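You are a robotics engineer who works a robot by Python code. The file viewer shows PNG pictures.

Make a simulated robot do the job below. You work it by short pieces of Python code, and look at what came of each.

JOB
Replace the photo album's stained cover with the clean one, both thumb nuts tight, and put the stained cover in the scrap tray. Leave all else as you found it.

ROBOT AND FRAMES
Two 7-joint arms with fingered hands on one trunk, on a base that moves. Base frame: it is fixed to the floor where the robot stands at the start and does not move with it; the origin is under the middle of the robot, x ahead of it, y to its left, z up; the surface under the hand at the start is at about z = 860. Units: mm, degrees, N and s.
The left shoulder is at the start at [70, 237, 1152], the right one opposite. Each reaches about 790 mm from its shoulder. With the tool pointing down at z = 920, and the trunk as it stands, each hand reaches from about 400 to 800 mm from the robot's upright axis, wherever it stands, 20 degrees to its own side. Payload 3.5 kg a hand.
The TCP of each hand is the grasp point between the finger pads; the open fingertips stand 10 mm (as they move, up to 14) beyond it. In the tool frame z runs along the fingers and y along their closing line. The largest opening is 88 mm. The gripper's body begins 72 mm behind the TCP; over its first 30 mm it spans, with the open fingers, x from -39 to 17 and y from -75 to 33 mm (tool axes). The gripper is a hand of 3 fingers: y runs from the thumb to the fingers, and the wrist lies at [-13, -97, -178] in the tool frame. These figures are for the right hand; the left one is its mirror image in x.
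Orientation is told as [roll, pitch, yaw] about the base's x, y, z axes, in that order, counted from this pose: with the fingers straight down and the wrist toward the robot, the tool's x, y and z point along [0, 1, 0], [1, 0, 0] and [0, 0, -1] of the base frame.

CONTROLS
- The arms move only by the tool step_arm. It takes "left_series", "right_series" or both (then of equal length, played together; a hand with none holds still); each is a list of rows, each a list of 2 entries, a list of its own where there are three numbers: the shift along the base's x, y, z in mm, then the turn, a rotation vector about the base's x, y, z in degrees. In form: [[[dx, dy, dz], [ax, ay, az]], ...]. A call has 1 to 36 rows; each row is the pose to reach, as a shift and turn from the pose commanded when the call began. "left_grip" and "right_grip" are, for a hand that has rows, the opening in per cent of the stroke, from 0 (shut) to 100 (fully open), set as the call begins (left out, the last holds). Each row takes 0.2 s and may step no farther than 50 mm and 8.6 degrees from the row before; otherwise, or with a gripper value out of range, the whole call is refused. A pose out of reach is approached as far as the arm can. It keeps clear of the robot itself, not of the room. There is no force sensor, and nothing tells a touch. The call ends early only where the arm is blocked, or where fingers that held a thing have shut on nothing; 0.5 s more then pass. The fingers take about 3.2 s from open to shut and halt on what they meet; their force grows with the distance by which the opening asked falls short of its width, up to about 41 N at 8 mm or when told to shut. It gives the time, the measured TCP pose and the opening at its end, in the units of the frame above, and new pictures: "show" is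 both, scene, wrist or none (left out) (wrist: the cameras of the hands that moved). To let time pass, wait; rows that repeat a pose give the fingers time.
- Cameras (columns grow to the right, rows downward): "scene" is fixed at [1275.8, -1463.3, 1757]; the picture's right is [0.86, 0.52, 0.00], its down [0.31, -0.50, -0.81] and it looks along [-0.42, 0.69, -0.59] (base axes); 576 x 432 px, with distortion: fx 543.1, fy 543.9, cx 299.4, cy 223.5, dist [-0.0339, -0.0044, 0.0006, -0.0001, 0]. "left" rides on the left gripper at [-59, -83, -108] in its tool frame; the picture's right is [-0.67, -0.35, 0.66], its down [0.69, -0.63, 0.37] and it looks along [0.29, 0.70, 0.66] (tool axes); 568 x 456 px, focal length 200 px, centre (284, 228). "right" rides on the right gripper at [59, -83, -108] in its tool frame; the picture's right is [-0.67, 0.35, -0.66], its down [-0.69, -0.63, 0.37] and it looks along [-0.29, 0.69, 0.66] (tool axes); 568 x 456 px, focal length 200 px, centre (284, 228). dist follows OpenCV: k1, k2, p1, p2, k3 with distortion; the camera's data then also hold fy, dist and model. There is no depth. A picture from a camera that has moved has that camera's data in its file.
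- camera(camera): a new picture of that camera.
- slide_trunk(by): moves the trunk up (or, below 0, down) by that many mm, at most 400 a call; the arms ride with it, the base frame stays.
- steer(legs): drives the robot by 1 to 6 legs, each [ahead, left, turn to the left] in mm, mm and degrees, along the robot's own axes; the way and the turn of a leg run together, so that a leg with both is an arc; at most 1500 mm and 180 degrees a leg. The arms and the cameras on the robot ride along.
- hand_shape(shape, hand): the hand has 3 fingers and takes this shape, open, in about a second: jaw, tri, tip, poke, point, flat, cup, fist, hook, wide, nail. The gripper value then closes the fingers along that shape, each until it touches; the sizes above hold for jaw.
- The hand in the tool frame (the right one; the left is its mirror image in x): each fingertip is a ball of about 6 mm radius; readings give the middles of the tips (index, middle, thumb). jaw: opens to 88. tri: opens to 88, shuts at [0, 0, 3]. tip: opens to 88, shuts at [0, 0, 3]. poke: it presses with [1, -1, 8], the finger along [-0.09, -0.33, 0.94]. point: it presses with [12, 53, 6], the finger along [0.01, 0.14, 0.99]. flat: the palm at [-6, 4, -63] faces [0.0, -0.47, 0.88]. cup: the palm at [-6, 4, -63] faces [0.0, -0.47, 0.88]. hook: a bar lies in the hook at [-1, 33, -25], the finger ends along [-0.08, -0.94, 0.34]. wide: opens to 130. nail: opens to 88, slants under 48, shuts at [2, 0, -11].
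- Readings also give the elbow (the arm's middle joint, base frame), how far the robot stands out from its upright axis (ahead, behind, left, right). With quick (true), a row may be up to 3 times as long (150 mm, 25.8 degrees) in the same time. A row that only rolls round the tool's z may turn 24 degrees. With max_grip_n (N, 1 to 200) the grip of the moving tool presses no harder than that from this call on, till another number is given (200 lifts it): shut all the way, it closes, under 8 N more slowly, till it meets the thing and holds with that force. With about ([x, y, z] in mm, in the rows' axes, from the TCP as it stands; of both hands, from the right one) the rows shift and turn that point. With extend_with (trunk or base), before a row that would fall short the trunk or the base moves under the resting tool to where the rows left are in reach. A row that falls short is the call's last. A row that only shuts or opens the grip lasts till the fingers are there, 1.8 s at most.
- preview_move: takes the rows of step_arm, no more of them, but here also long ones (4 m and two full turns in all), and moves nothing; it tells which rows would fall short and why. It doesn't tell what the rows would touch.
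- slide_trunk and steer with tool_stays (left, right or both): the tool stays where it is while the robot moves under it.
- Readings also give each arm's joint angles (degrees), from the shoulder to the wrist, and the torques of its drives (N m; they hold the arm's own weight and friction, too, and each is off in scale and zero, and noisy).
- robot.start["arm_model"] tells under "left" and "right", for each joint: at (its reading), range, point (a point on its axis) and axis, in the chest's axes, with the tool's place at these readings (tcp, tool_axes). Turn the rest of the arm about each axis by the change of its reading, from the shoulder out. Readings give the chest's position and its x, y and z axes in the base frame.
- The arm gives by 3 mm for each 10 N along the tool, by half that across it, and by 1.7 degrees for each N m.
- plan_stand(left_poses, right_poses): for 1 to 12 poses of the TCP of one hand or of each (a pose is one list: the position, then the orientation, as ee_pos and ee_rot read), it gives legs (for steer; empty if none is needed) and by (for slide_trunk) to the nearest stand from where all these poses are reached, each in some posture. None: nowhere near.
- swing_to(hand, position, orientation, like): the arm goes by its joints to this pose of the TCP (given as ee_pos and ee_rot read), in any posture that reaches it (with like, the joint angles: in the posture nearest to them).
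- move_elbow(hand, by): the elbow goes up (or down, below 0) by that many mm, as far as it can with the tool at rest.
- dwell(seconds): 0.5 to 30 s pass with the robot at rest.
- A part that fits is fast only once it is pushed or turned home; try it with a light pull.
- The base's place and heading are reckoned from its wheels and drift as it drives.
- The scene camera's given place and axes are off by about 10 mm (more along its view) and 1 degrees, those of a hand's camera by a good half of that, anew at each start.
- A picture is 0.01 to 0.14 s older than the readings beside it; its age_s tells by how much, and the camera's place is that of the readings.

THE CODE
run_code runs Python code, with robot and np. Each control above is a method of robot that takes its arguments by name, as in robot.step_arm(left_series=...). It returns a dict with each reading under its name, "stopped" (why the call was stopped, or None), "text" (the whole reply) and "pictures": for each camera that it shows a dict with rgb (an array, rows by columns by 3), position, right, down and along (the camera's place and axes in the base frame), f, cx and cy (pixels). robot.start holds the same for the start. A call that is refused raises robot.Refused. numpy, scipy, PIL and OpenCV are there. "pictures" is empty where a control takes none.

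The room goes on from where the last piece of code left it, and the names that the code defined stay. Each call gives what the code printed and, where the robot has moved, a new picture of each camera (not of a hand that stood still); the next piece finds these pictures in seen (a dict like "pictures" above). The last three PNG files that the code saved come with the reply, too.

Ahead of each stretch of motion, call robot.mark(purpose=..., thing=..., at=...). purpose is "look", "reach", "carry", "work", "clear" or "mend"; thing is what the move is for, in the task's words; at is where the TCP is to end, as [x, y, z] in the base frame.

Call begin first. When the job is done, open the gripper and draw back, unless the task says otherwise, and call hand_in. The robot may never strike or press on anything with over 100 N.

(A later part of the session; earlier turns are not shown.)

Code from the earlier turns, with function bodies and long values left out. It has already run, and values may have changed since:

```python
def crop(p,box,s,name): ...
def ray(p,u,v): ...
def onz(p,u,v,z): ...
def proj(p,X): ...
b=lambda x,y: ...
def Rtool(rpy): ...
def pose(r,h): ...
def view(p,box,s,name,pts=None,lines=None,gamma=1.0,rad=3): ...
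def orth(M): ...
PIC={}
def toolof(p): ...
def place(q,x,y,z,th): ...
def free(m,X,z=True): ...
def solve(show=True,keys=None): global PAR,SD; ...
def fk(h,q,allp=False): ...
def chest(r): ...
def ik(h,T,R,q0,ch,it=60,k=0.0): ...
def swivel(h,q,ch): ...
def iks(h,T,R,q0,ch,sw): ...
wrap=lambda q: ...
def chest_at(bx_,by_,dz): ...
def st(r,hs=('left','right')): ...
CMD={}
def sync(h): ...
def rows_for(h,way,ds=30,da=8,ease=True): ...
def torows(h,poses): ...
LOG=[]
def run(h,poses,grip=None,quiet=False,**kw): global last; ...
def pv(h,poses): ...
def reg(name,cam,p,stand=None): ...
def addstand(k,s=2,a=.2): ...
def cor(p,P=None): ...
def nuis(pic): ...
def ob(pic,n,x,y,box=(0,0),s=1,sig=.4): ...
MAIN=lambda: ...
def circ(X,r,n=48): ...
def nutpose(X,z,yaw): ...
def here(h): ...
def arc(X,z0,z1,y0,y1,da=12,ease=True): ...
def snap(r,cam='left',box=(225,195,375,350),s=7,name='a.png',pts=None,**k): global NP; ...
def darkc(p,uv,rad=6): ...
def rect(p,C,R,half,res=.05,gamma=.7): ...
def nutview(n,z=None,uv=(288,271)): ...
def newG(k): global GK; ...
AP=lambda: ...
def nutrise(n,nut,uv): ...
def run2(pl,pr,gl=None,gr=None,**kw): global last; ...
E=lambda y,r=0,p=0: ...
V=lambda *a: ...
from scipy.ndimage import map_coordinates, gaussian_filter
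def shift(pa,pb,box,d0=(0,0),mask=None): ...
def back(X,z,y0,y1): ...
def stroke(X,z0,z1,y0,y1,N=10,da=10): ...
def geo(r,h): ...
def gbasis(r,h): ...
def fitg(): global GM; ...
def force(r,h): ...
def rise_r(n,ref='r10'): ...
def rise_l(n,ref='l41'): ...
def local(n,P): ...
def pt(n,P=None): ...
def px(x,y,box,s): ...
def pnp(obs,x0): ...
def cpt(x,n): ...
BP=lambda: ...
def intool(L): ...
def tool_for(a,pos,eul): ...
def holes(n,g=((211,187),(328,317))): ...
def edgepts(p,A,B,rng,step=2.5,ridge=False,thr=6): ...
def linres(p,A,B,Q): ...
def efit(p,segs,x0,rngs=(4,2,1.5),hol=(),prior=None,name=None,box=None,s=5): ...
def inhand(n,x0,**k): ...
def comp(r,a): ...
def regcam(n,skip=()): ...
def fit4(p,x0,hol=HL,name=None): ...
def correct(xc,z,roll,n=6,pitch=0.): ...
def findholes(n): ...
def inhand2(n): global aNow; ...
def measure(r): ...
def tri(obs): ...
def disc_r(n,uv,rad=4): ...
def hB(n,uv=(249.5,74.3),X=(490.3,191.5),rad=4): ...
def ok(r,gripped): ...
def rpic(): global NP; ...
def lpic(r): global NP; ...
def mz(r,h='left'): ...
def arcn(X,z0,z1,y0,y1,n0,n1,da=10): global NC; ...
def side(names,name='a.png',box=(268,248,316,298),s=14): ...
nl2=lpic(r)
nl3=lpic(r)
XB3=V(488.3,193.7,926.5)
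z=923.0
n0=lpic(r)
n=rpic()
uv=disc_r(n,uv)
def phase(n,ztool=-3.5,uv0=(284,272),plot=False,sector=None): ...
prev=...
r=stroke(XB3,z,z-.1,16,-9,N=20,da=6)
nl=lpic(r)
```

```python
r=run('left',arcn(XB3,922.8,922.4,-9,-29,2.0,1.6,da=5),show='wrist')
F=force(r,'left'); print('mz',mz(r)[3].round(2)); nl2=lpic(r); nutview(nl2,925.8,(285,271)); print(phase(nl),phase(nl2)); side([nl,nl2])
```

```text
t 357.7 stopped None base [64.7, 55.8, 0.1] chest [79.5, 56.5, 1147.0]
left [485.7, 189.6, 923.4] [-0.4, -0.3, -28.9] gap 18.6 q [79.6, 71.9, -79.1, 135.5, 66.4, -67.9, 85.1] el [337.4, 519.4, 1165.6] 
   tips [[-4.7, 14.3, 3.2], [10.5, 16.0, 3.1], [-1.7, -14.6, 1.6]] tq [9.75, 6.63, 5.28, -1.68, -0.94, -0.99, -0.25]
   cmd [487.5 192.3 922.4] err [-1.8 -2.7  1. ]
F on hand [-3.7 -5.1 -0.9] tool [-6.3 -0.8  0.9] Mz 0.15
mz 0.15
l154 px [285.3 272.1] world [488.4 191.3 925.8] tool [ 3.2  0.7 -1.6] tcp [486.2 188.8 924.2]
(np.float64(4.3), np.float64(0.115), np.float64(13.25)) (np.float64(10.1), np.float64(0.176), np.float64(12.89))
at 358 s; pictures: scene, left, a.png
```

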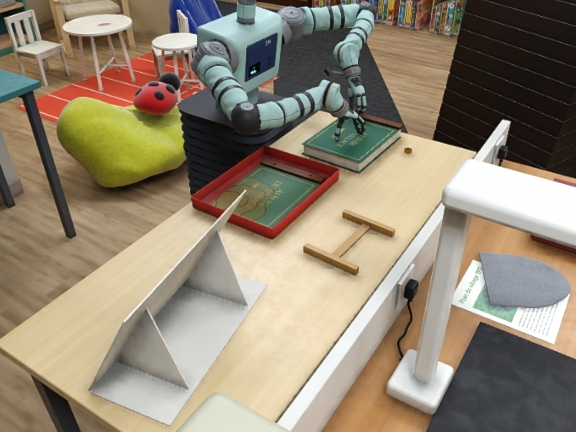

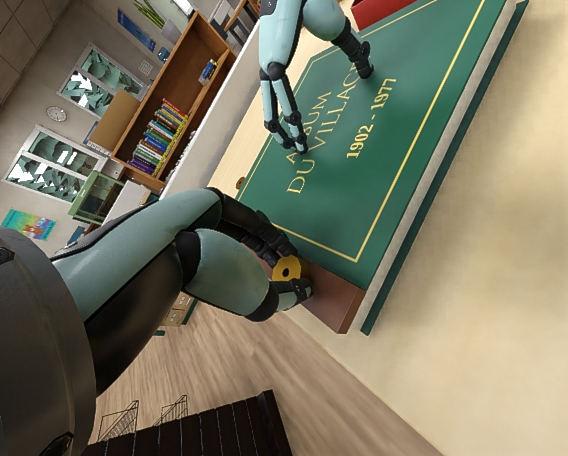

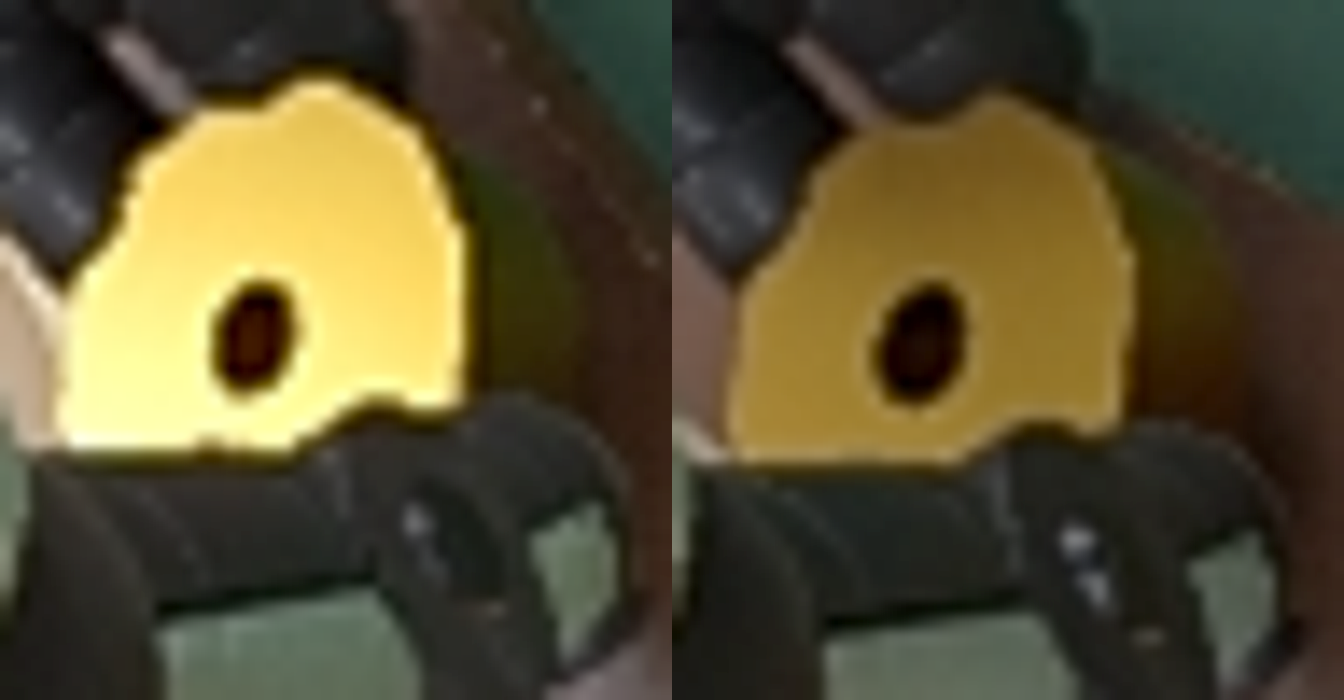

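```python
r=run('left',arcn(XB3,922.4,922.3,-29,-49,1.6,1.9,da=5),show='wrist')
F=force(r,'left'); print('mz',mz(r)[3].round(2)); nl3=lpic(r); nutview(nl3,925.8,(285,271)); print(phase(nl2),phase(nl3)); side([nl2,nl3])
```

```text
t 361.2 stopped None base [64.7, 55.8, 0.1] chest [78.3, 58.5, 1147.3]
left [486.4, 190.1, 922.8] [-0.2, -0.2, -48.8] gap 18.6 q [80.1, 75.2, -80.1, 130.9, 75.8, -50.4, 49.9] el [327.0, 530.3, 1177.5] 
   tips [[-3.8, 14.1, 2.6], [10.5, 16.0, 3.1], [-1.7, -14.6, 1.6]] tq [10.58, 6.68, 5.65, -3.16, -1.16, -0.65, -0.37]
   cmd [486.9 192.5 922.3] err [-0.5 -2.4  0.5]
F on hand [-7.  -3.7  0.4] tool [-7.8 -1.8 -0.4] Mz 0.25
mz 0.22
l155 px [285.1 272.2] world [487.6 192.3 925.8] tool [ 2.6 -0.3 -3.1] tcp [485.9 190.4 922.7]
(np.float64(10.1), np.float64(0.176), np.float64(12.89)) (np.float64(24.2), np.float64(0.197), np.float64(13.09))
at 361 s; pictures: scene, left, a.png
```

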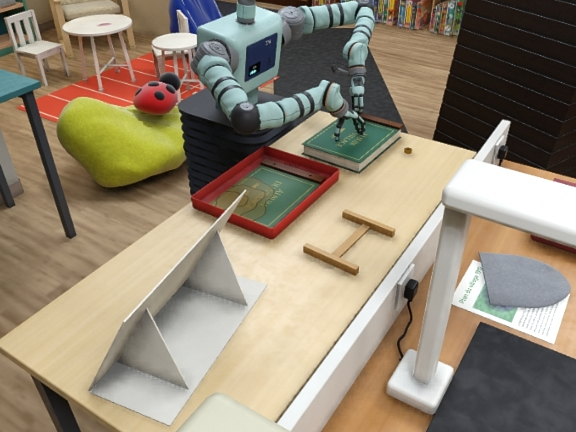

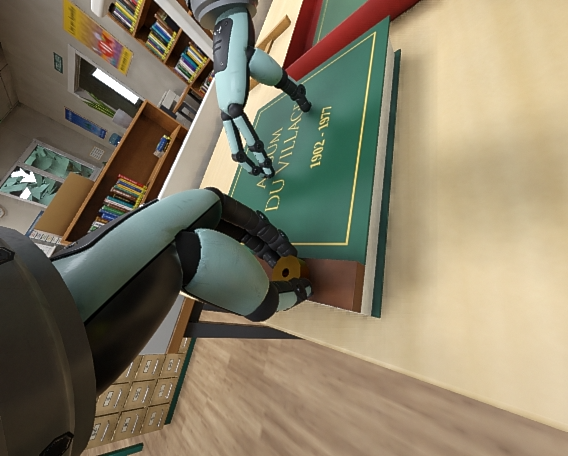

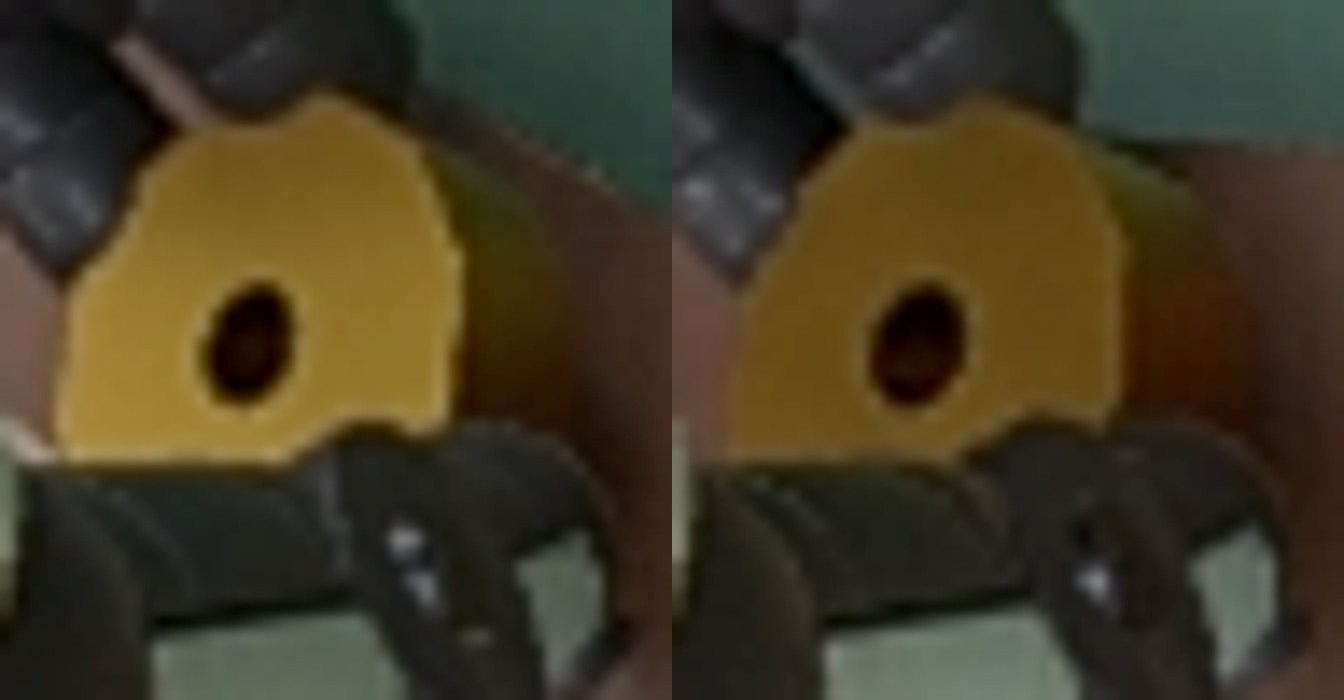

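```python
r=run('left',arcn(XB3,922.3,922.2,-49,-69,1.9,2.0,da=5),show='wrist')
F=force(r,'left'); print('mz',mz(r)[3].round(2)); nl4=lpic(r); nutview(nl4,925.8,(285,271)); print(phase(nl3),phase(nl4)); side([nl3,nl4])
```

```text
t 364.7 stopped None base [64.7, 55.8, 0.1] chest [78.7, 58.1, 1149.5]
left [487.1, 193.2, 923.6] [-0.4, -0.5, -68.2] gap 18.5 q [82.0, 75.4, -82.5, 124.0, 99.4, -42.5, 8.4] el [324.3, 529.0, 1183.1] 
   tips [[-4.6, 15.7, 2.7], [9.7, 14.6, 3.1], [3.2, -15.6, 2.2]] tq [10.21, 3.63, 5.92, -0.08, -0.16, 0.49, -0.21]
   cmd [486.4 193.  922.2] err [0.7 0.2 1.4]
F on hand [-2.5  1.4  1.4] tool [-1.8 -2.3 -1.4] Mz 0.26
mz 0.28
l156 px [286.3 270. ] world [488.8 192.2 925.8] tool [ 1.3  0.9 -2.5] tcp [487.3 192.6 923.3]
(np.float64(24.2), np.float64(0.197), np.float64(13.09)) (np.float64(15.1), np.float64(0.239), np.float64(12.74))
at 365 s; pictures: scene, left, a.png
```

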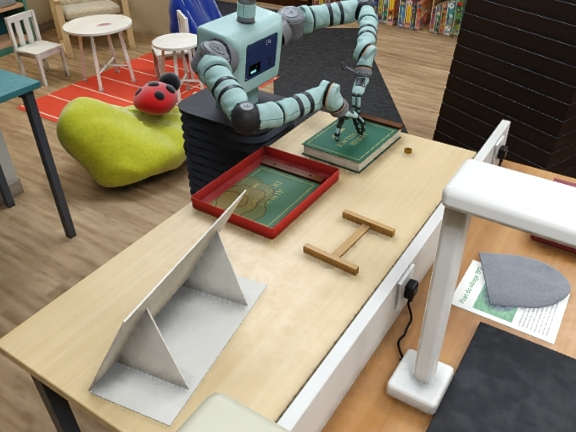

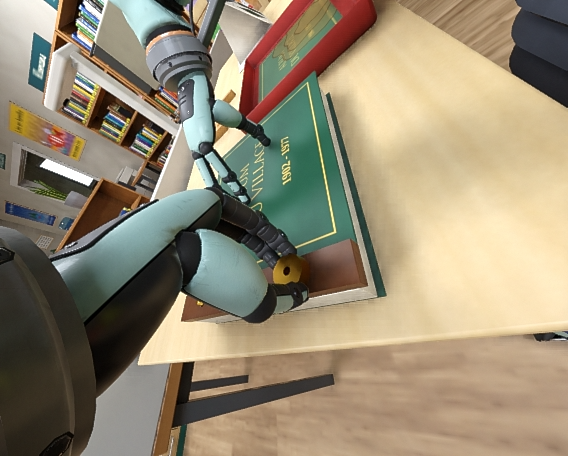

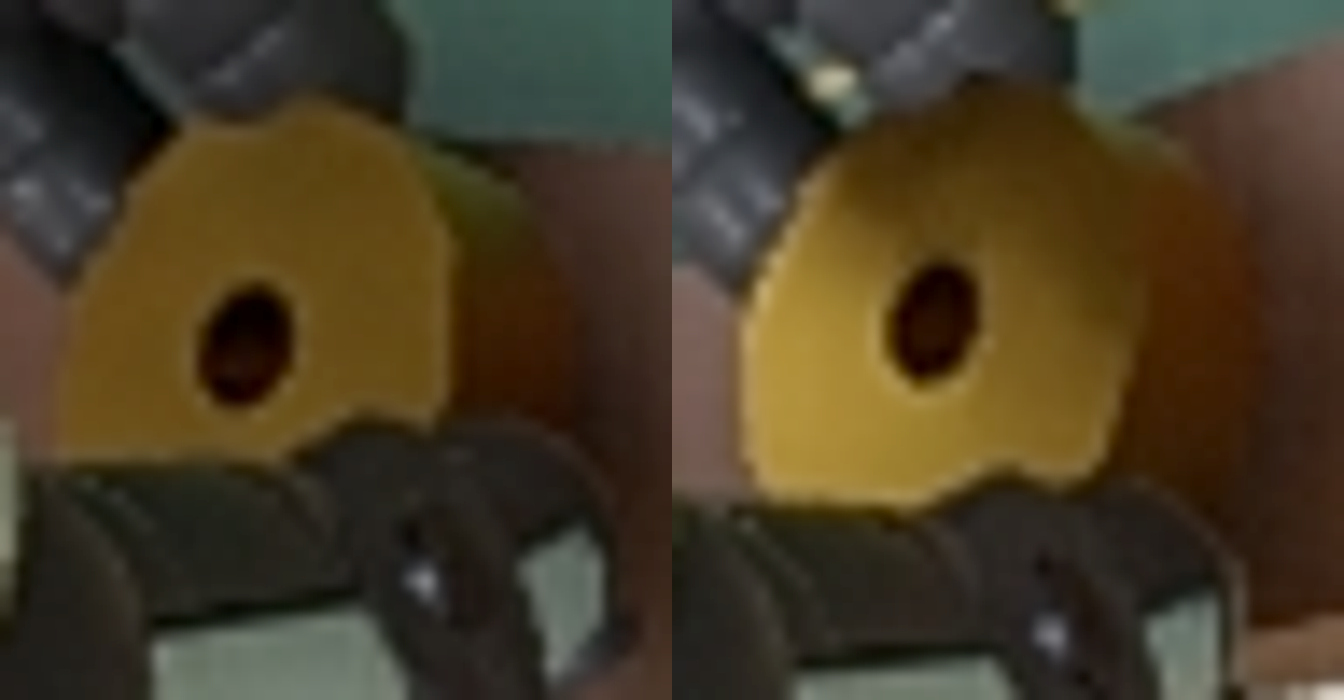

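```python
r=run('left',arcn(XB3,922.1,922.0,-69,-91,2.0,1.8,da=5),grip=16,max_grip_n=28,show='wrist')
F=force(r,'left'); print('mz',mz(r)[3].round(2)); nl5=lpic(r); nutview(nl5,925.8,(285,271)); print(phase(nl4),phase(nl5)); side([nl4,nl5]); force(r,'right')
```

```text
t 367.2 stopped None base [64.6, 55.8, 0.1] chest [77.7, 58.6, 1149.1]
left [484.6, 193.8, 923.0] [-0.2, -0.1, -90.7] gap 18.5 q [78.8, 71.4, -77.1, 115.0, 126.2, -54.5, -27.3] el [339.1, 520.0, 1165.6] 
   tips [[-5.6, 13.1, 3.3], [8.3, 15.5, 2.9], [-1.9, -15.2, 2.1]] tq [11.66, 4.36, 6.78, -1.76, -0.46, 0.55, -0.35]
   cmd [486.5 193.7 922. ] err [-1.9  0.1  1. ]
F on hand [-5.8  0.8  1.6] tool [-5.8 -0.7 -1.6] Mz 0.27
mz 0.27
l157 px [284.2 272.3] world [488.9 194.1 925.8] tool [ 3.4  0.4 -2.8] tcp [485.5 194.5 923.1]
(np.float64(15.1), np.float64(0.239), np.float64(12.74)) (np.float64(14.7), np.float64(0.104), np.float64(13.25))
F on hand [ 1.4  0.9 11.2] tool [ -0.9   1.7 -11.1] Mz -0.06
at 367 s; pictures: scene, right, left, a.png
```

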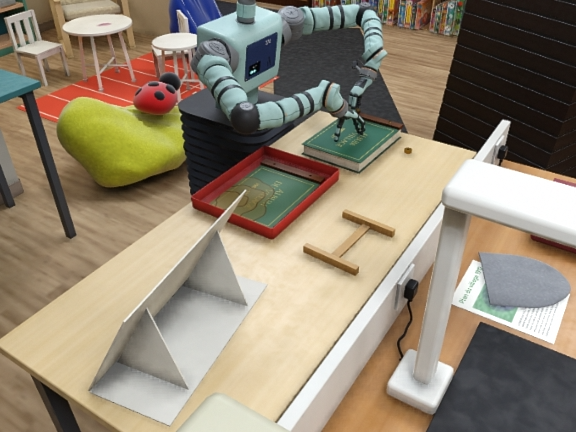

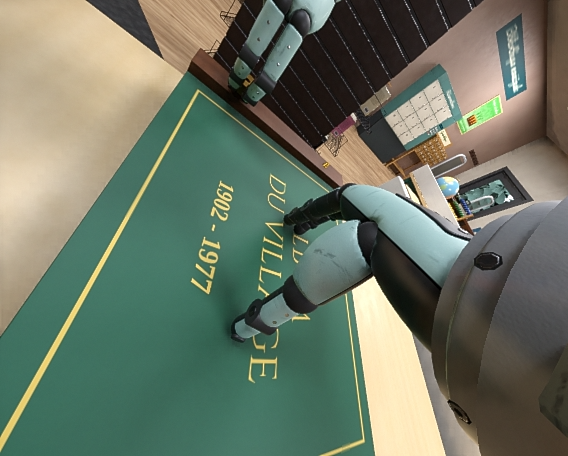

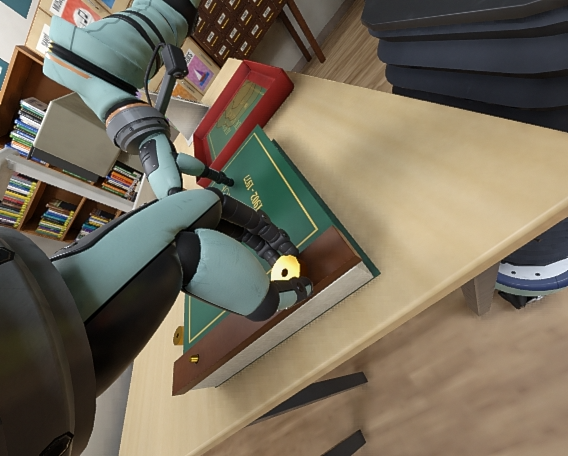

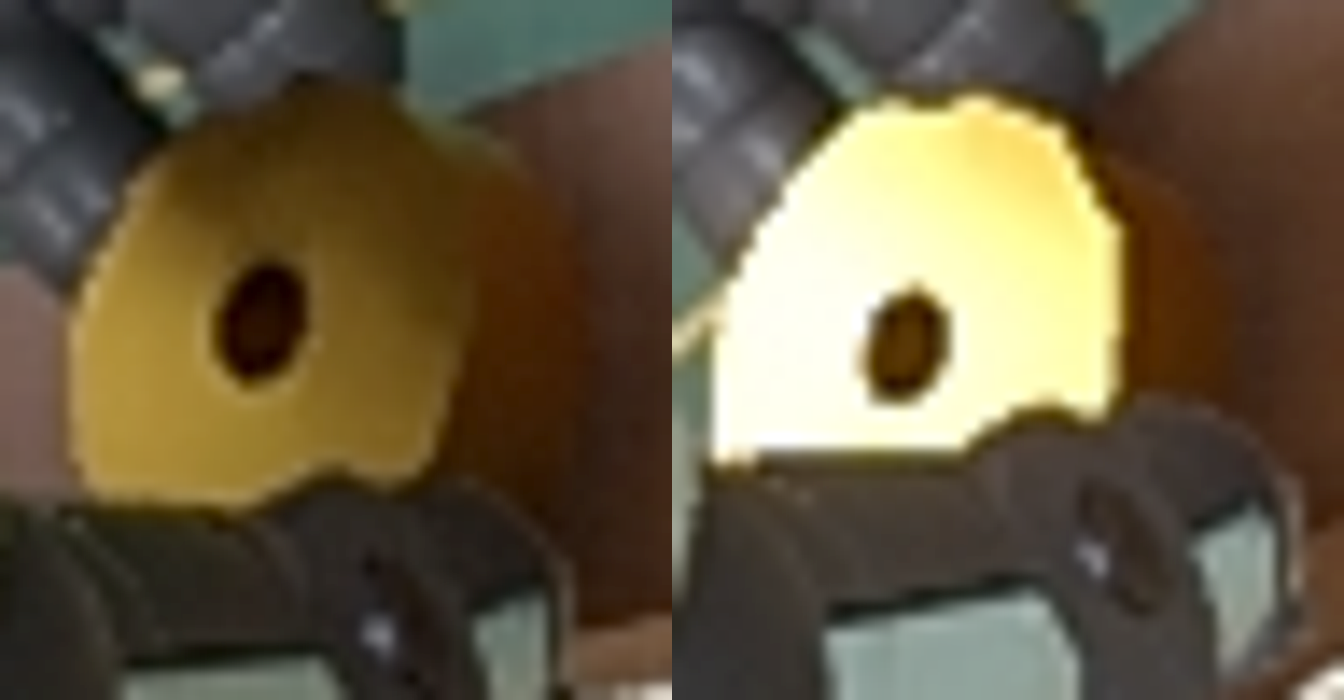

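```python
r=run('left',arcn(XB3,922.0,922.0,-91,-104,1.8,1.4,da=4),show='wrist')
F=force(r,'left'); print('mz',mz(r)[3].round(2)); nl6=lpic(r); nutview(nl6,925.8,(285,271)); print(phase(nl5),phase(nl6)); side([nl5,nl6]); force(r,'right')
```

```text
t 368.6 stopped None base [64.7, 55.8, 0.1] chest [78.0, 58.8, 1149.4]
left [484.3, 194.3, 922.1] [-0.1, 0.1, -103.8] gap 17.7 q [78.0, 68.0, -74.7, 109.7, 136.0, -65.2, -39.7] el [348.2, 510.6, 1156.0] 
   tips [[-4.7, 9.9, 2.4], [9.8, 16.1, 3.1], [-1.7, -14.3, 1.8]] tq [13.64, 3.31, 7.88, -1.4, -0.35, 1.58, -0.34]
   cmd [486.9 194.  922. ] err [-2.6  0.3  0.1]
F on hand [-8.7  6.5  1.7] tool [-10.   -4.2  -1.7] Mz 0.14
mz 0.15
l158 px [281.3 278.6] world [493.5 195.2 925.8] tool [ 7.3 -2.3 -3.3] tcp [485.8 194.7 922.6]
(np.float64(14.7), np.float64(0.104), np.float64(13.25)) (np.float64(16.4), np.float64(0.121), np.float64(13.5))
F on hand [ 3.1 -0.2 10.2] tool [ -2.9   1.4 -10.1] Mz -0.09
at 369 s; pictures: scene, left, a.png
```

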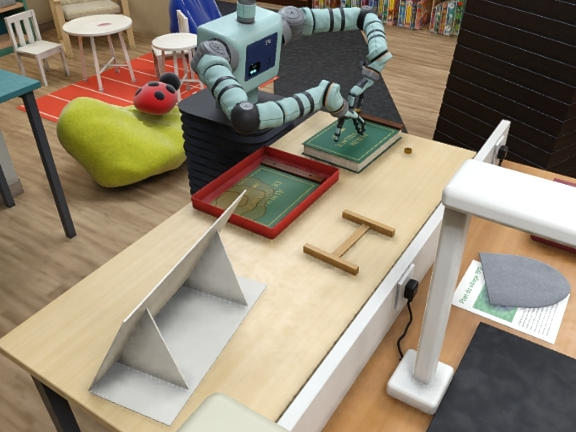

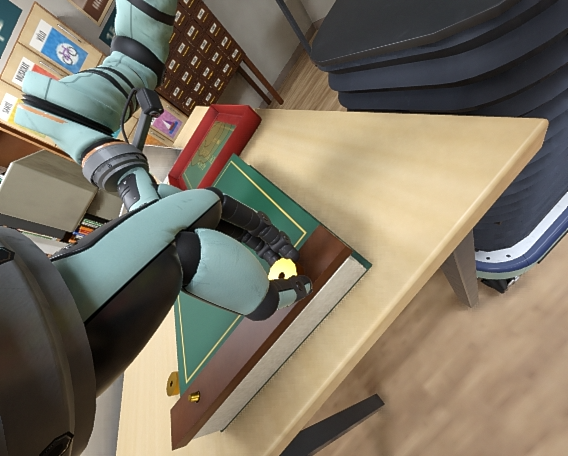

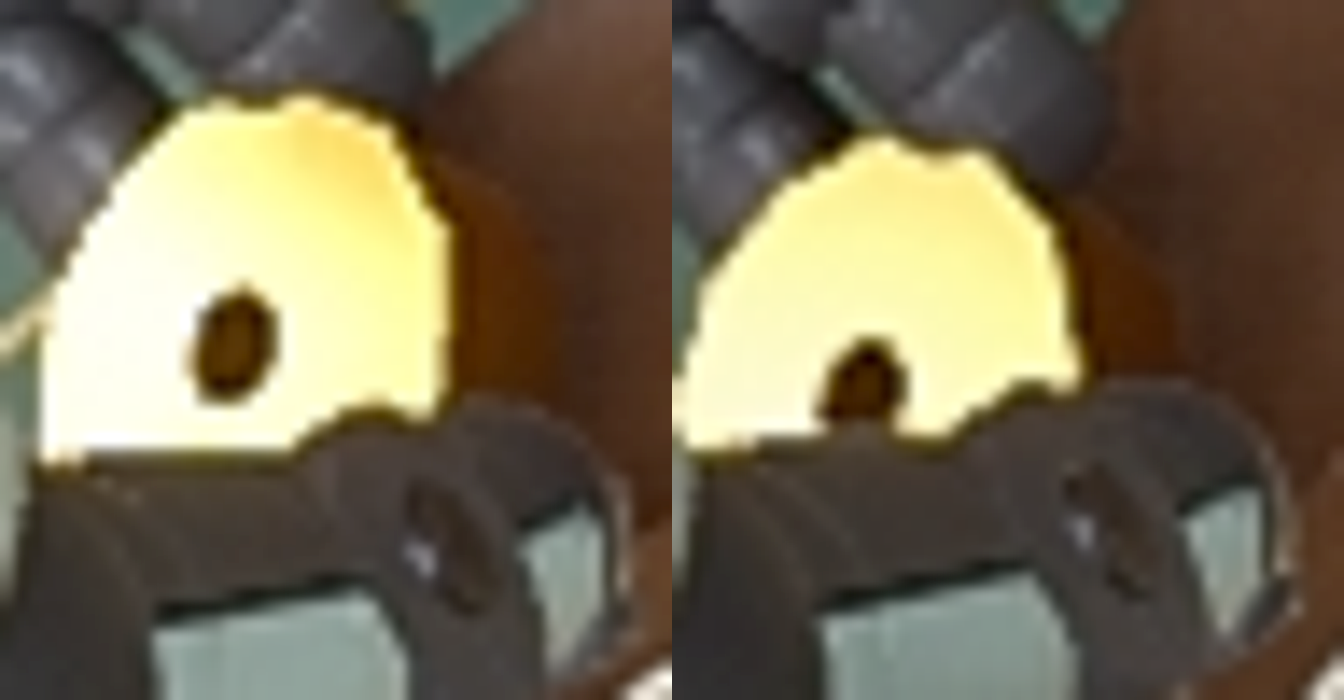

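```python
NC=V(2.0,0,0)
p0=here('left')
robot.mark(purpose='clear',thing='near thumb nut',at=[500,194,950])
r=run('left',[p0,(p0[0]+V(1,0,6),p0[1]),(p0[0]+V(3,0,17),p0[1]+V(0,0,2)),(V(500,194,950),E(-98))],grip=42,max_grip_n=10,show='wrist')
nl7=lpic(r); n=rpic(); hB(n,uv)
view(cor(PIC[n]),(190,30,350,180),6,'b.png',gamma=.7,pts=AP()); view(cor(PIC[nl7]),(160,180,400,456),4,'a.png',pts=AP())
print(LOG[35][2]['right_ee_pos'],LOG[35][2]['right_ee_rot'],r['right_ee_pos'],r['right_ee_rot'])
```

```text
t 370.9 stopped None base [64.7, 55.8, 0.1] chest [80.0, 57.0, 1147.6]
left [500.1, 193.7, 951.0] [0.1, 0.1, -97.9] gap 37.4 q [82.6, 69.7, -75.6, 109.7, 136.9, -63.7, -34.2] el [347.3, 509.5, 1177.1] 
   tips [[-5.1, 24.0, 3.2], [10.0, 25.1, 2.4], [0.7, -25.8, 0.9]] tq [12.08, 3.74, 6.17, -0.63, 0.32, 0.26, -0.02]
   cmd [500. 194. 950.] err [ 0.1 -0.3  1. ]
r160 disc [248.6  79.8] shift [1.2 0.5] z 924.61 lat 0.69
[549.5, 35.4, 908.9] [-0.4, -0.7, 87.0] [545.5, 24.8, 908.6] [-0.2, -1.3, 64.6]
at 371 s; pictures: scene, right, left, b.png, a.png
```

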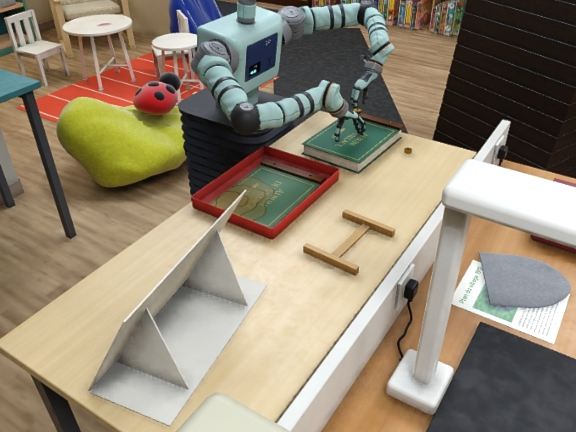

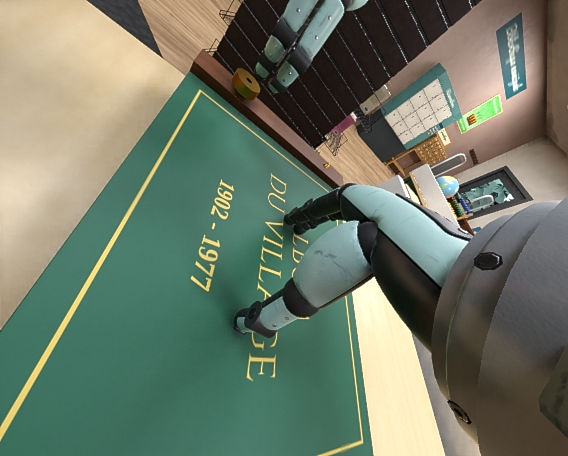

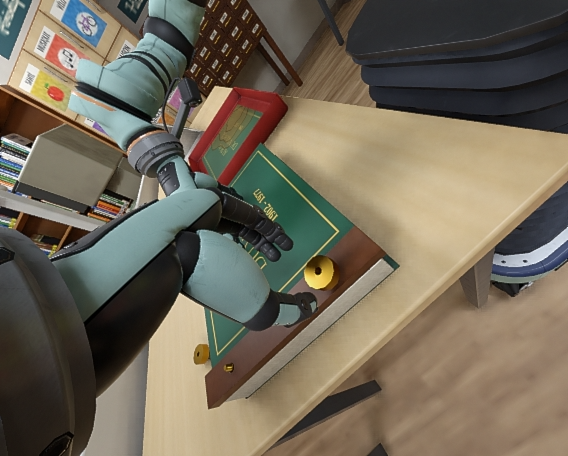

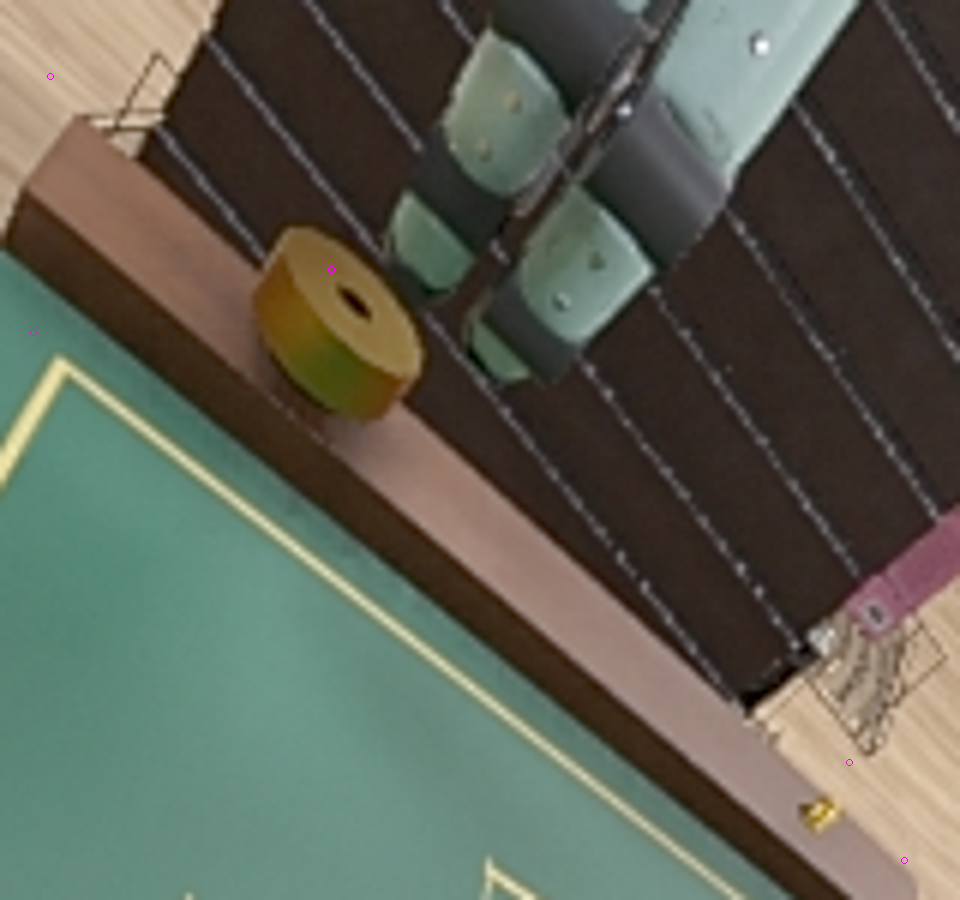

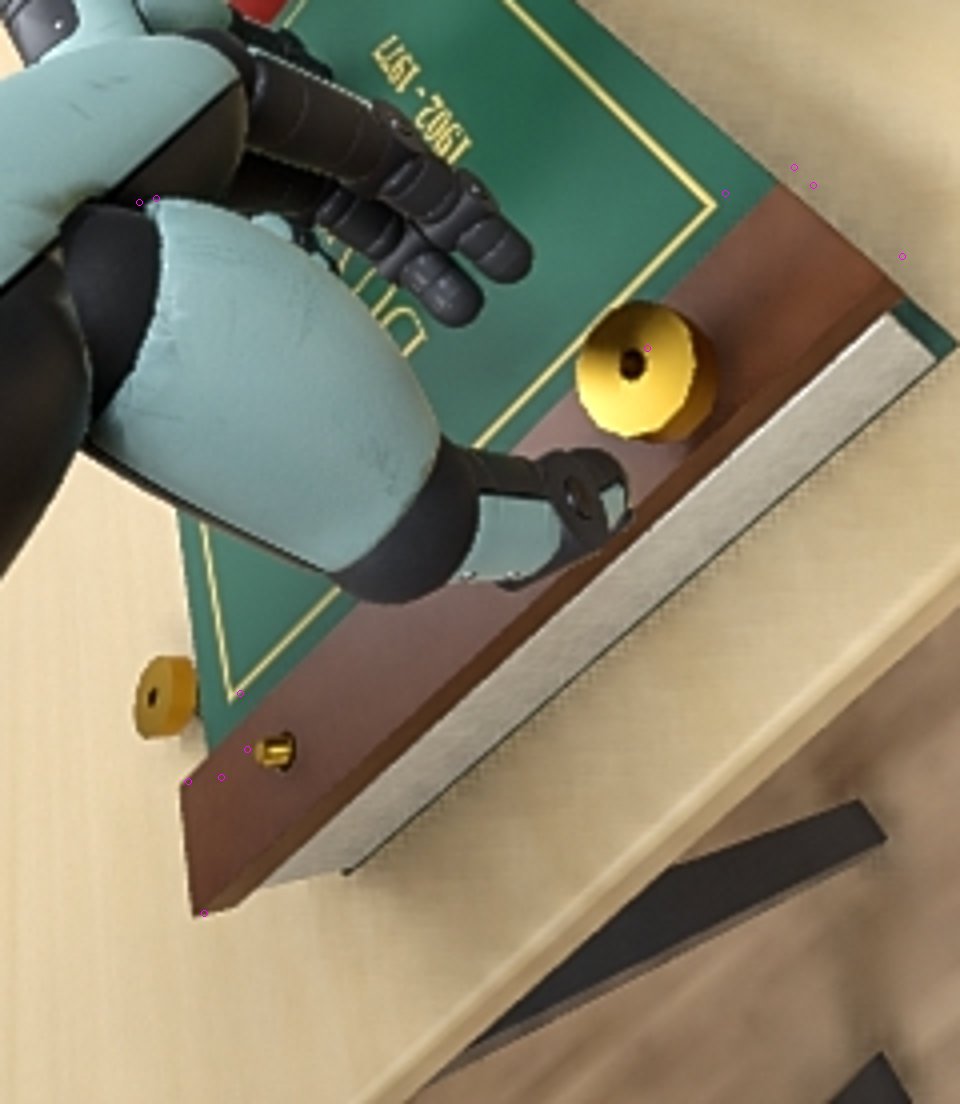

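```python
p=cor(PIC[nl7])
print('n2',onz(p,197.6,354.0,875.5),'far tip',onz(p,160+262/4-.5,180+752/4-.5,919),'far hole',onz(p,160+284/4-.5,180+752/4-.5,911.9),'near nut',onz(p,*darkc(p,(317.5,271)),926))
X2=V(733.2,106.8,875.5); NC=V(1.8,.2,0)
way=[(V(620,160,950),E(-75)),(V(715,115,938),E(-58)),nutpose(X2,912,-55),nutpose(X2,893,-55)]
P=rows_for('left',way,ds=28,da=7)
pv('left',P+[nutpose(X2,871,-55)])
```

```text
n2 [734.1 105.9 875.5] far tip [628.  185.4 919. ] far hole [629.  185.4 911.9] near nut [492.  191.4 926. ]
at 373 s; pictures: scene
```

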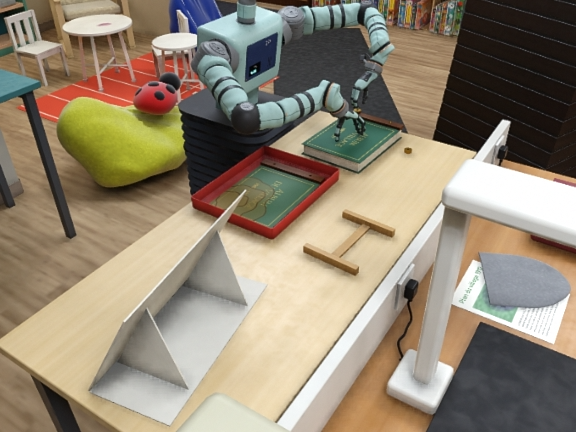

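```python
a=pv('left',P+[nutpose(X2,871,-55)]); print(a if isinstance(a,str) else a['text'])
for i in range(52,58): 
    L=LOG[i]; print(i,L[0],L[1][0],L[2]['left_ee_rot'],L[2]['left_joint angles'],L[2]['left_elbow'])
for i in range(76,81): 
    L=LOG[i]; print(i,L[0],L[1][0],L[2]['left_ee_pos'],L[2]['left_ee_rot'],L[2]['left_joint angles'],L[2]['left_elbow'])
```

```text
every row is in reach
52 left [624.6 185.5 941.2] [-0.4, 0.6, 37.9] [83.3, 42.7, -69.5, 97.7, 93.2, -125.1, 150.2] [420.9, 402.2, 1126.8]
53 left [730.7 103.7 872.4] [-0.4, 0.3, -39.8] [75.3, 26.1, -54.2, 54.6, 84.5, -62.4, 15.3] [419.7, 334.6, 1068.6]
54 left [730.7 103.7 872.4] [-0.4, 0.3, -39.8] [75.2, 26.1, -54.2, 54.7, 84.5, -62.4, 15.4] [422.8, 337.0, 1062.8]
55 left [600. 335. 975.] [-0.5, 0.3, -70.0] [57.4, 67.9, -35.4, 88.2, 130.4, -88.0, -17.6] [312.0, 534.2, 1105.9]
56 right [553.9 191.  932. ] [-0.5, 0.3, -70.0] [57.4, 67.9, -35.4, 88.2, 130.4, -88.0, -17.6] [312.0, 534.2, 1105.9]
57 right [554.9 190.6 908.4] [-0.5, 0.2, -70.0] [57.4, 67.9, -35.4, 88.1, 130.4, -88.0, -17.6] [312.0, 534.2, 1105.9]
76 left [732.5 164.  893. ] [733.6, 162.5, 895.1] [-0.1, -0.2, -40.0] [73.3, 34.6, -51.4, 60.3, 89.5, -65.3, 11.8] [417.9, 377.1, 1068.2]
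77 right [546.   25.  903.5] [733.6, 162.5, 895.1] [-0.1, -0.2, -40.0] [73.3, 34.6, -51.4, 60.3, 89.5, -65.3, 11.8] [417.9, 377.1, 1068.2]
78 left [732.  165.8 871.2] [732.6, 164.6, 872.4] [-0.1, -0.2, -40.0] [71.3, 33.6, -51.5, 59.0, 88.0, -62.8, 9.7] [408.9, 375.5, 1061.7]
79 left [732.  165.8 871.2] [732.8, 164.6, 872.5] [0.0, -0.2, -40.0] [71.3, 33.6, -51.5, 59.0, 88.0, -62.8, 9.7] [408.9, 375.5, 1061.7]
80 left [488.3 191.3 946. ] [488.3, 190.2, 947.6] [-0.4, 0.1, 17.8] [84.0, 56.9, -74.9, 134.9, 94.0, -123.5, 155.4] [390.7, 459.4, 1152.5]
at 375 s; pictures: scene
```

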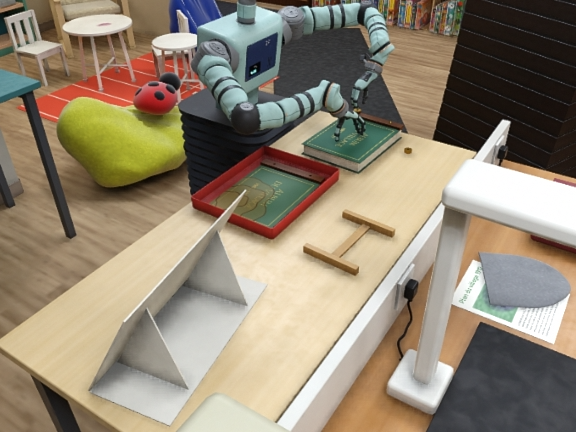

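```python
robot.mark(purpose='reach',thing='second thumb nut',at=list(nutpose(X2,872,-55)[0]))
r=run('left',P,show='wrist')
nl=snap(r,'left',(250,235,350,315),10,'a.png',pts=[X2])
nutview(nl,875.5,tuple(proj(cor(PIC[nl]),X2)[0]))
```

```text
t 378.2 stopped None base [64.7, 55.8, 0.1] chest [80.1, 56.4, 1148.0]
left [734.0, 105.3, 894.2] [-0.1, -0.1, -55.3] gap 37.4 q [88.6, 30.0, -80.8, 47.3, 123.8, -52.7, -15.0] el [438.3, 329.6, 1126.8] 
   tips [[-5.1, 24.0, 3.2], [10.0, 25.1, 2.4], [0.7, -25.8, 0.9]] tq [16.3, 5.04, 4.52, -0.47, 0.18, 0.36, 0.01]
   cmd [731.6 105.9 893. ] err [ 2.4 -0.6  1.2]
pic l161 (250, 235, 350, 315) 10
l161 px [305.6 276.7] world [732.9 104.4 875.5] tool [ 0.7  0.3 19.8] tcp [732.2 104.4 895.3]
at 378 s; pictures: scene, left, a.png
```

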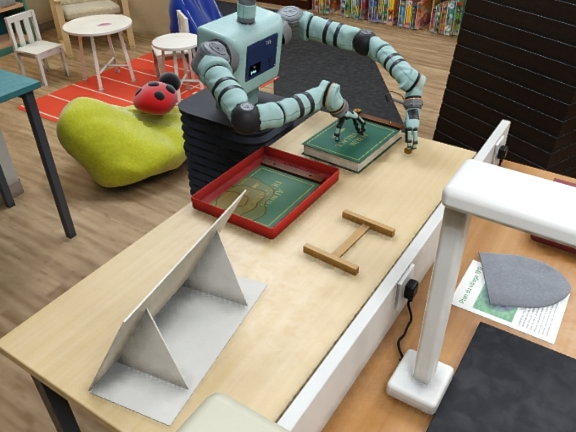

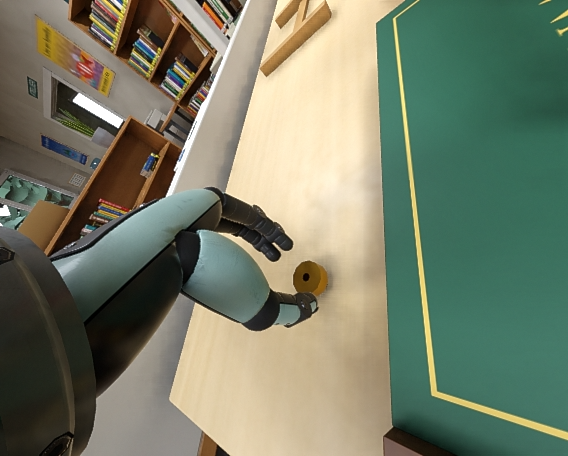

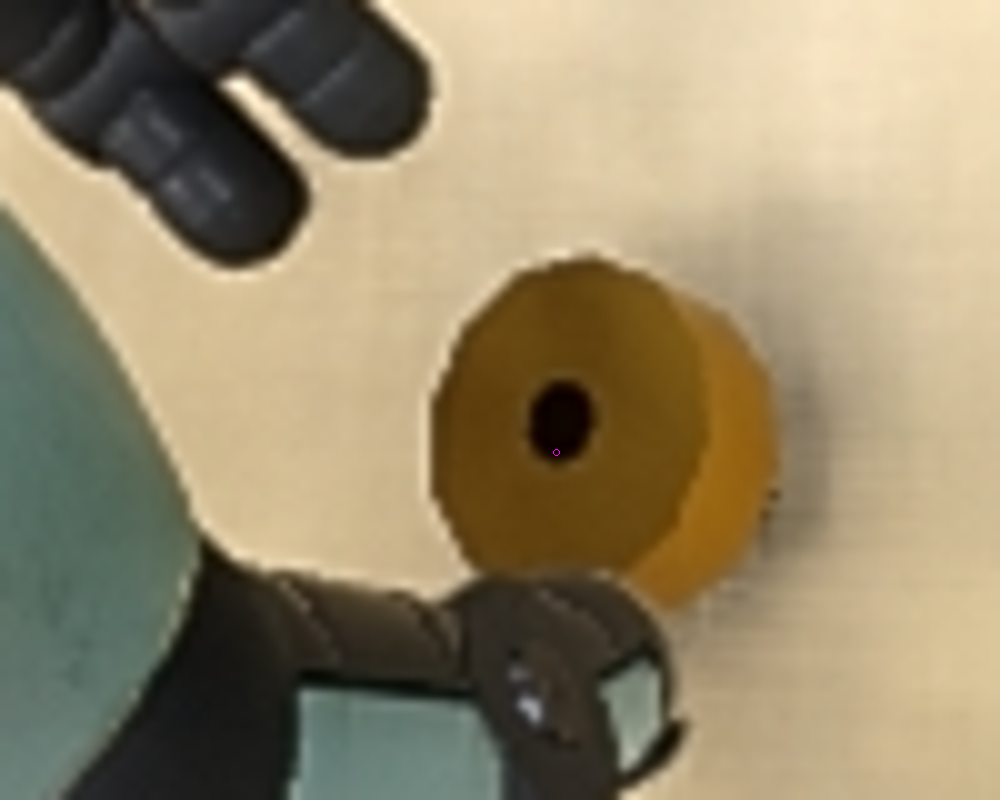

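```python
X2=V(732.2,106.1,875.5)
r=run('left',[nutpose(X2,z_,-55) for z_ in (886,877,872.5,871.1)],show='wrist'); force(r,'left')
na=lpic(r); nutview(na,875.5,(286,271))
c_=darkc(PIC[na],(286,271)); assert np.linalg.norm(c_-V(286,271))<3
r=run('left',[nutpose(X2,871.1,-55)],grip=16,max_grip_n=9,show='wrist'); force(r,'left')
nb=lpic(r); nutview(nb,875.5,(286,271)); side([na,nb])
```

```text
t 381.4 stopped None base [64.7, 55.8, 0.1] chest [80.0, 56.3, 1148.1]
left [731.6, 103.5, 872.0] [-0.1, -0.1, -55.3] gap 37.4 q [87.3, 28.6, -82.8, 45.8, 124.9, -49.9, -17.7] el [437.8, 324.6, 1117.6] 
   tips [[-5.1, 24.0, 3.2], [10.0, 25.1, 2.4], [0.7, -25.8, 0.9]] tq [16.25, 4.25, 4.38, -0.64, 0.13, 0.33, -0.01]
   cmd [730.6 105.2 871.1] err [ 1.  -1.7  0.9]
F on hand [-1.1  0.5  1.7] tool [-0.6 -1.  -1.7] Mz 0.04
l162 px [284.8 271.1] world [732.3 105.6 875.5] tool [ 1.5 -0.5 -4.6] tcp [731.3 104.3 870.9]
t 382.8 stopped None base [64.7, 55.8, 0.1] chest [80.1, 56.1, 1148.1]
left [731.6, 103.4, 871.9] [-0.1, -0.1, -55.3] gap 22.2 q [87.3, 28.7, -82.8, 45.8, 124.8, -49.8, -17.7] el [437.8, 324.6, 1117.6] 
   tips [[-4.4, 15.7, 3.1], [9.0, 16.9, 2.8], [0.2, -17.6, 1.8]] tq [16.28, 4.28, 4.29, -0.59, 0.2, 0.37, -0.04]
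   cmd [730.6 105.2 871.1] err [ 1.  -1.8  0.8]
F on hand [-1.1  0.7  1.7] tool [-0.5 -1.2 -1.7] Mz 0.08
l163 px [284.9 271.2] world [732.1 105.6 875.5] tool [ 1.4 -0.7 -4.7] tcp [731.3 104.2 870.8]
at 383 s; pictures: scene, left, a.png
```

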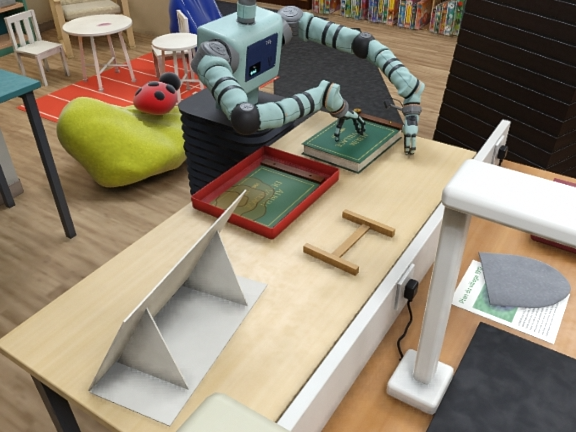

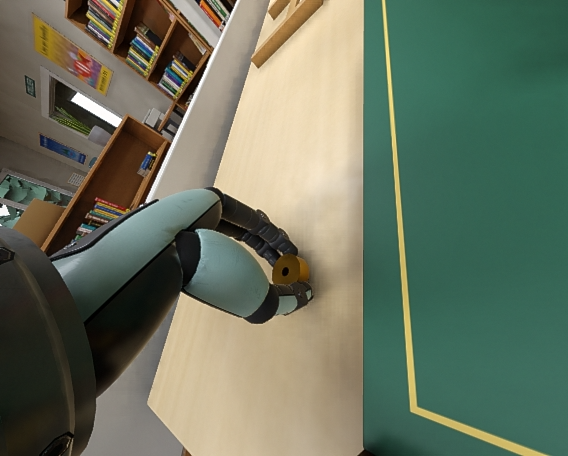

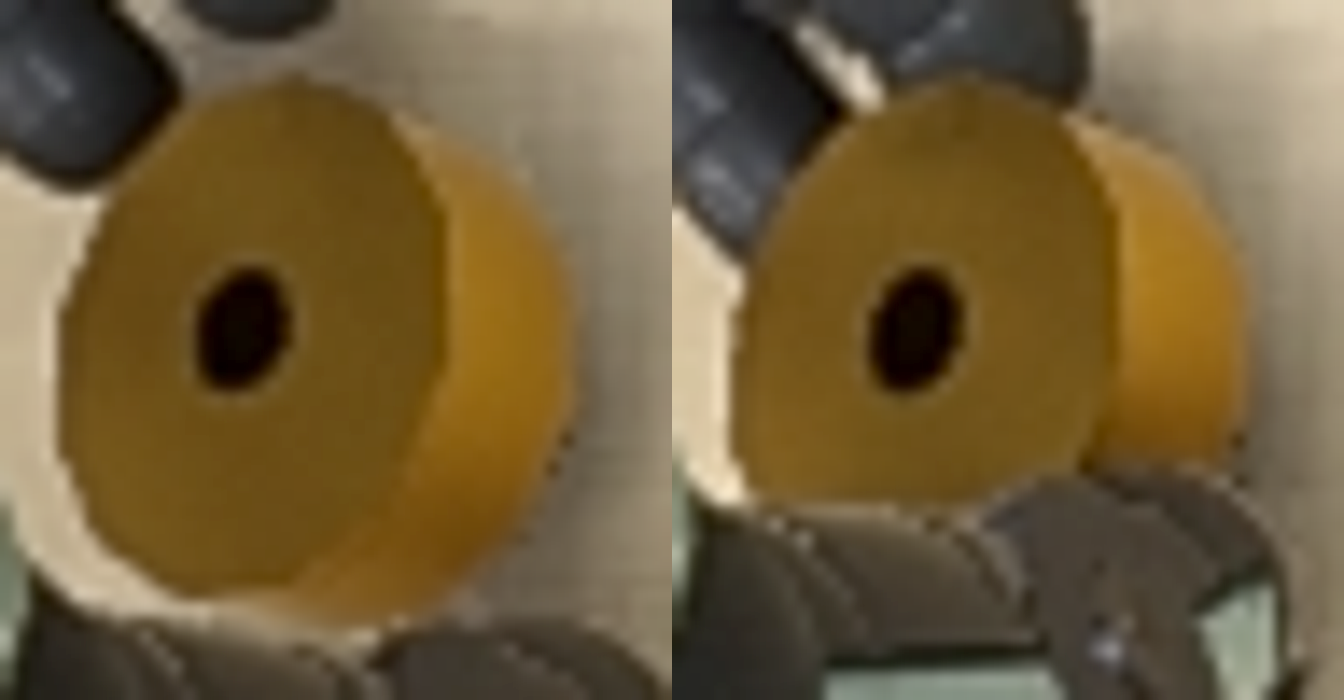

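```python
XT2=V(627.4,186.6,926.5)
robot.mark(purpose='carry',thing='second thumb nut',at=list(nutpose(XT2,926,38)[0]))
way=[(V(728,108,912),E(-49)),(V(712,122,941),E(-33)),(V(670,155,950),E(2)),nutpose(XT2,943,38)]
P=[nutpose(X2,872,-55),nutpose(X2,878,-55)]
c0=[CMD['left'][0].copy(),CMD['left'][1].copy()]; CMD['left'][0]=P[-1][0].copy(); P+=rows_for('left',way,ds=22,da=7.5); CMD['left']=c0
a=pv('left',P); print(a,len(P)); assert 'every row' in a
r=run('left',P,show='wrist'); force(r,'left')
nl=snap(r,'left',(250,235,350,315),10,'a.png',pts=[V(628,185.4,919)])
nutview(nl,r['left_ee_pos'][2]+3.8,(285,271))
nr=snap(robot.camera(camera='right'),'right',(300,115,370,180),14,'b.png',pts=[V(628,185.4,919)],gamma=.7)
```

```text
every row is in reach 17
t 386.7 stopped None base [64.7, 55.8, 0.1] chest [80.0, 56.4, 1147.6]
left [627.1, 183.9, 944.0] [0.1, -0.3, 38.1] gap 20.0 q [126.6, 34.8, -128.8, 96.3, 103.3, -70.4, 143.2] el [402.6, 307.2, 1309.0] 
   tips [[-4.8, 13.2, 2.9], [9.0, 15.6, 3.0], [0.2, -17.6, 1.8]] tq [13.42, 3.52, 3.52, -3.16, -0.23, -0.23, -0.03]
   cmd [628.4 185.1 943. ] err [-1.3 -1.2  1. ]
F on hand [-0.1 -0.1  0.3] tool [-0.  -0.1 -0.3] Mz 0.09
pic l164 (250, 235, 350, 315) 10
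l164 px [285.5 271.2] world [627.1 185.3 947.8] tool [ 2.   0.1 -3.1] tcp [628.3 183.8 944.7]
pic r165 (300, 115, 370, 180) 14
at 387 s; pictures: scene, left, a.png, b.png
```

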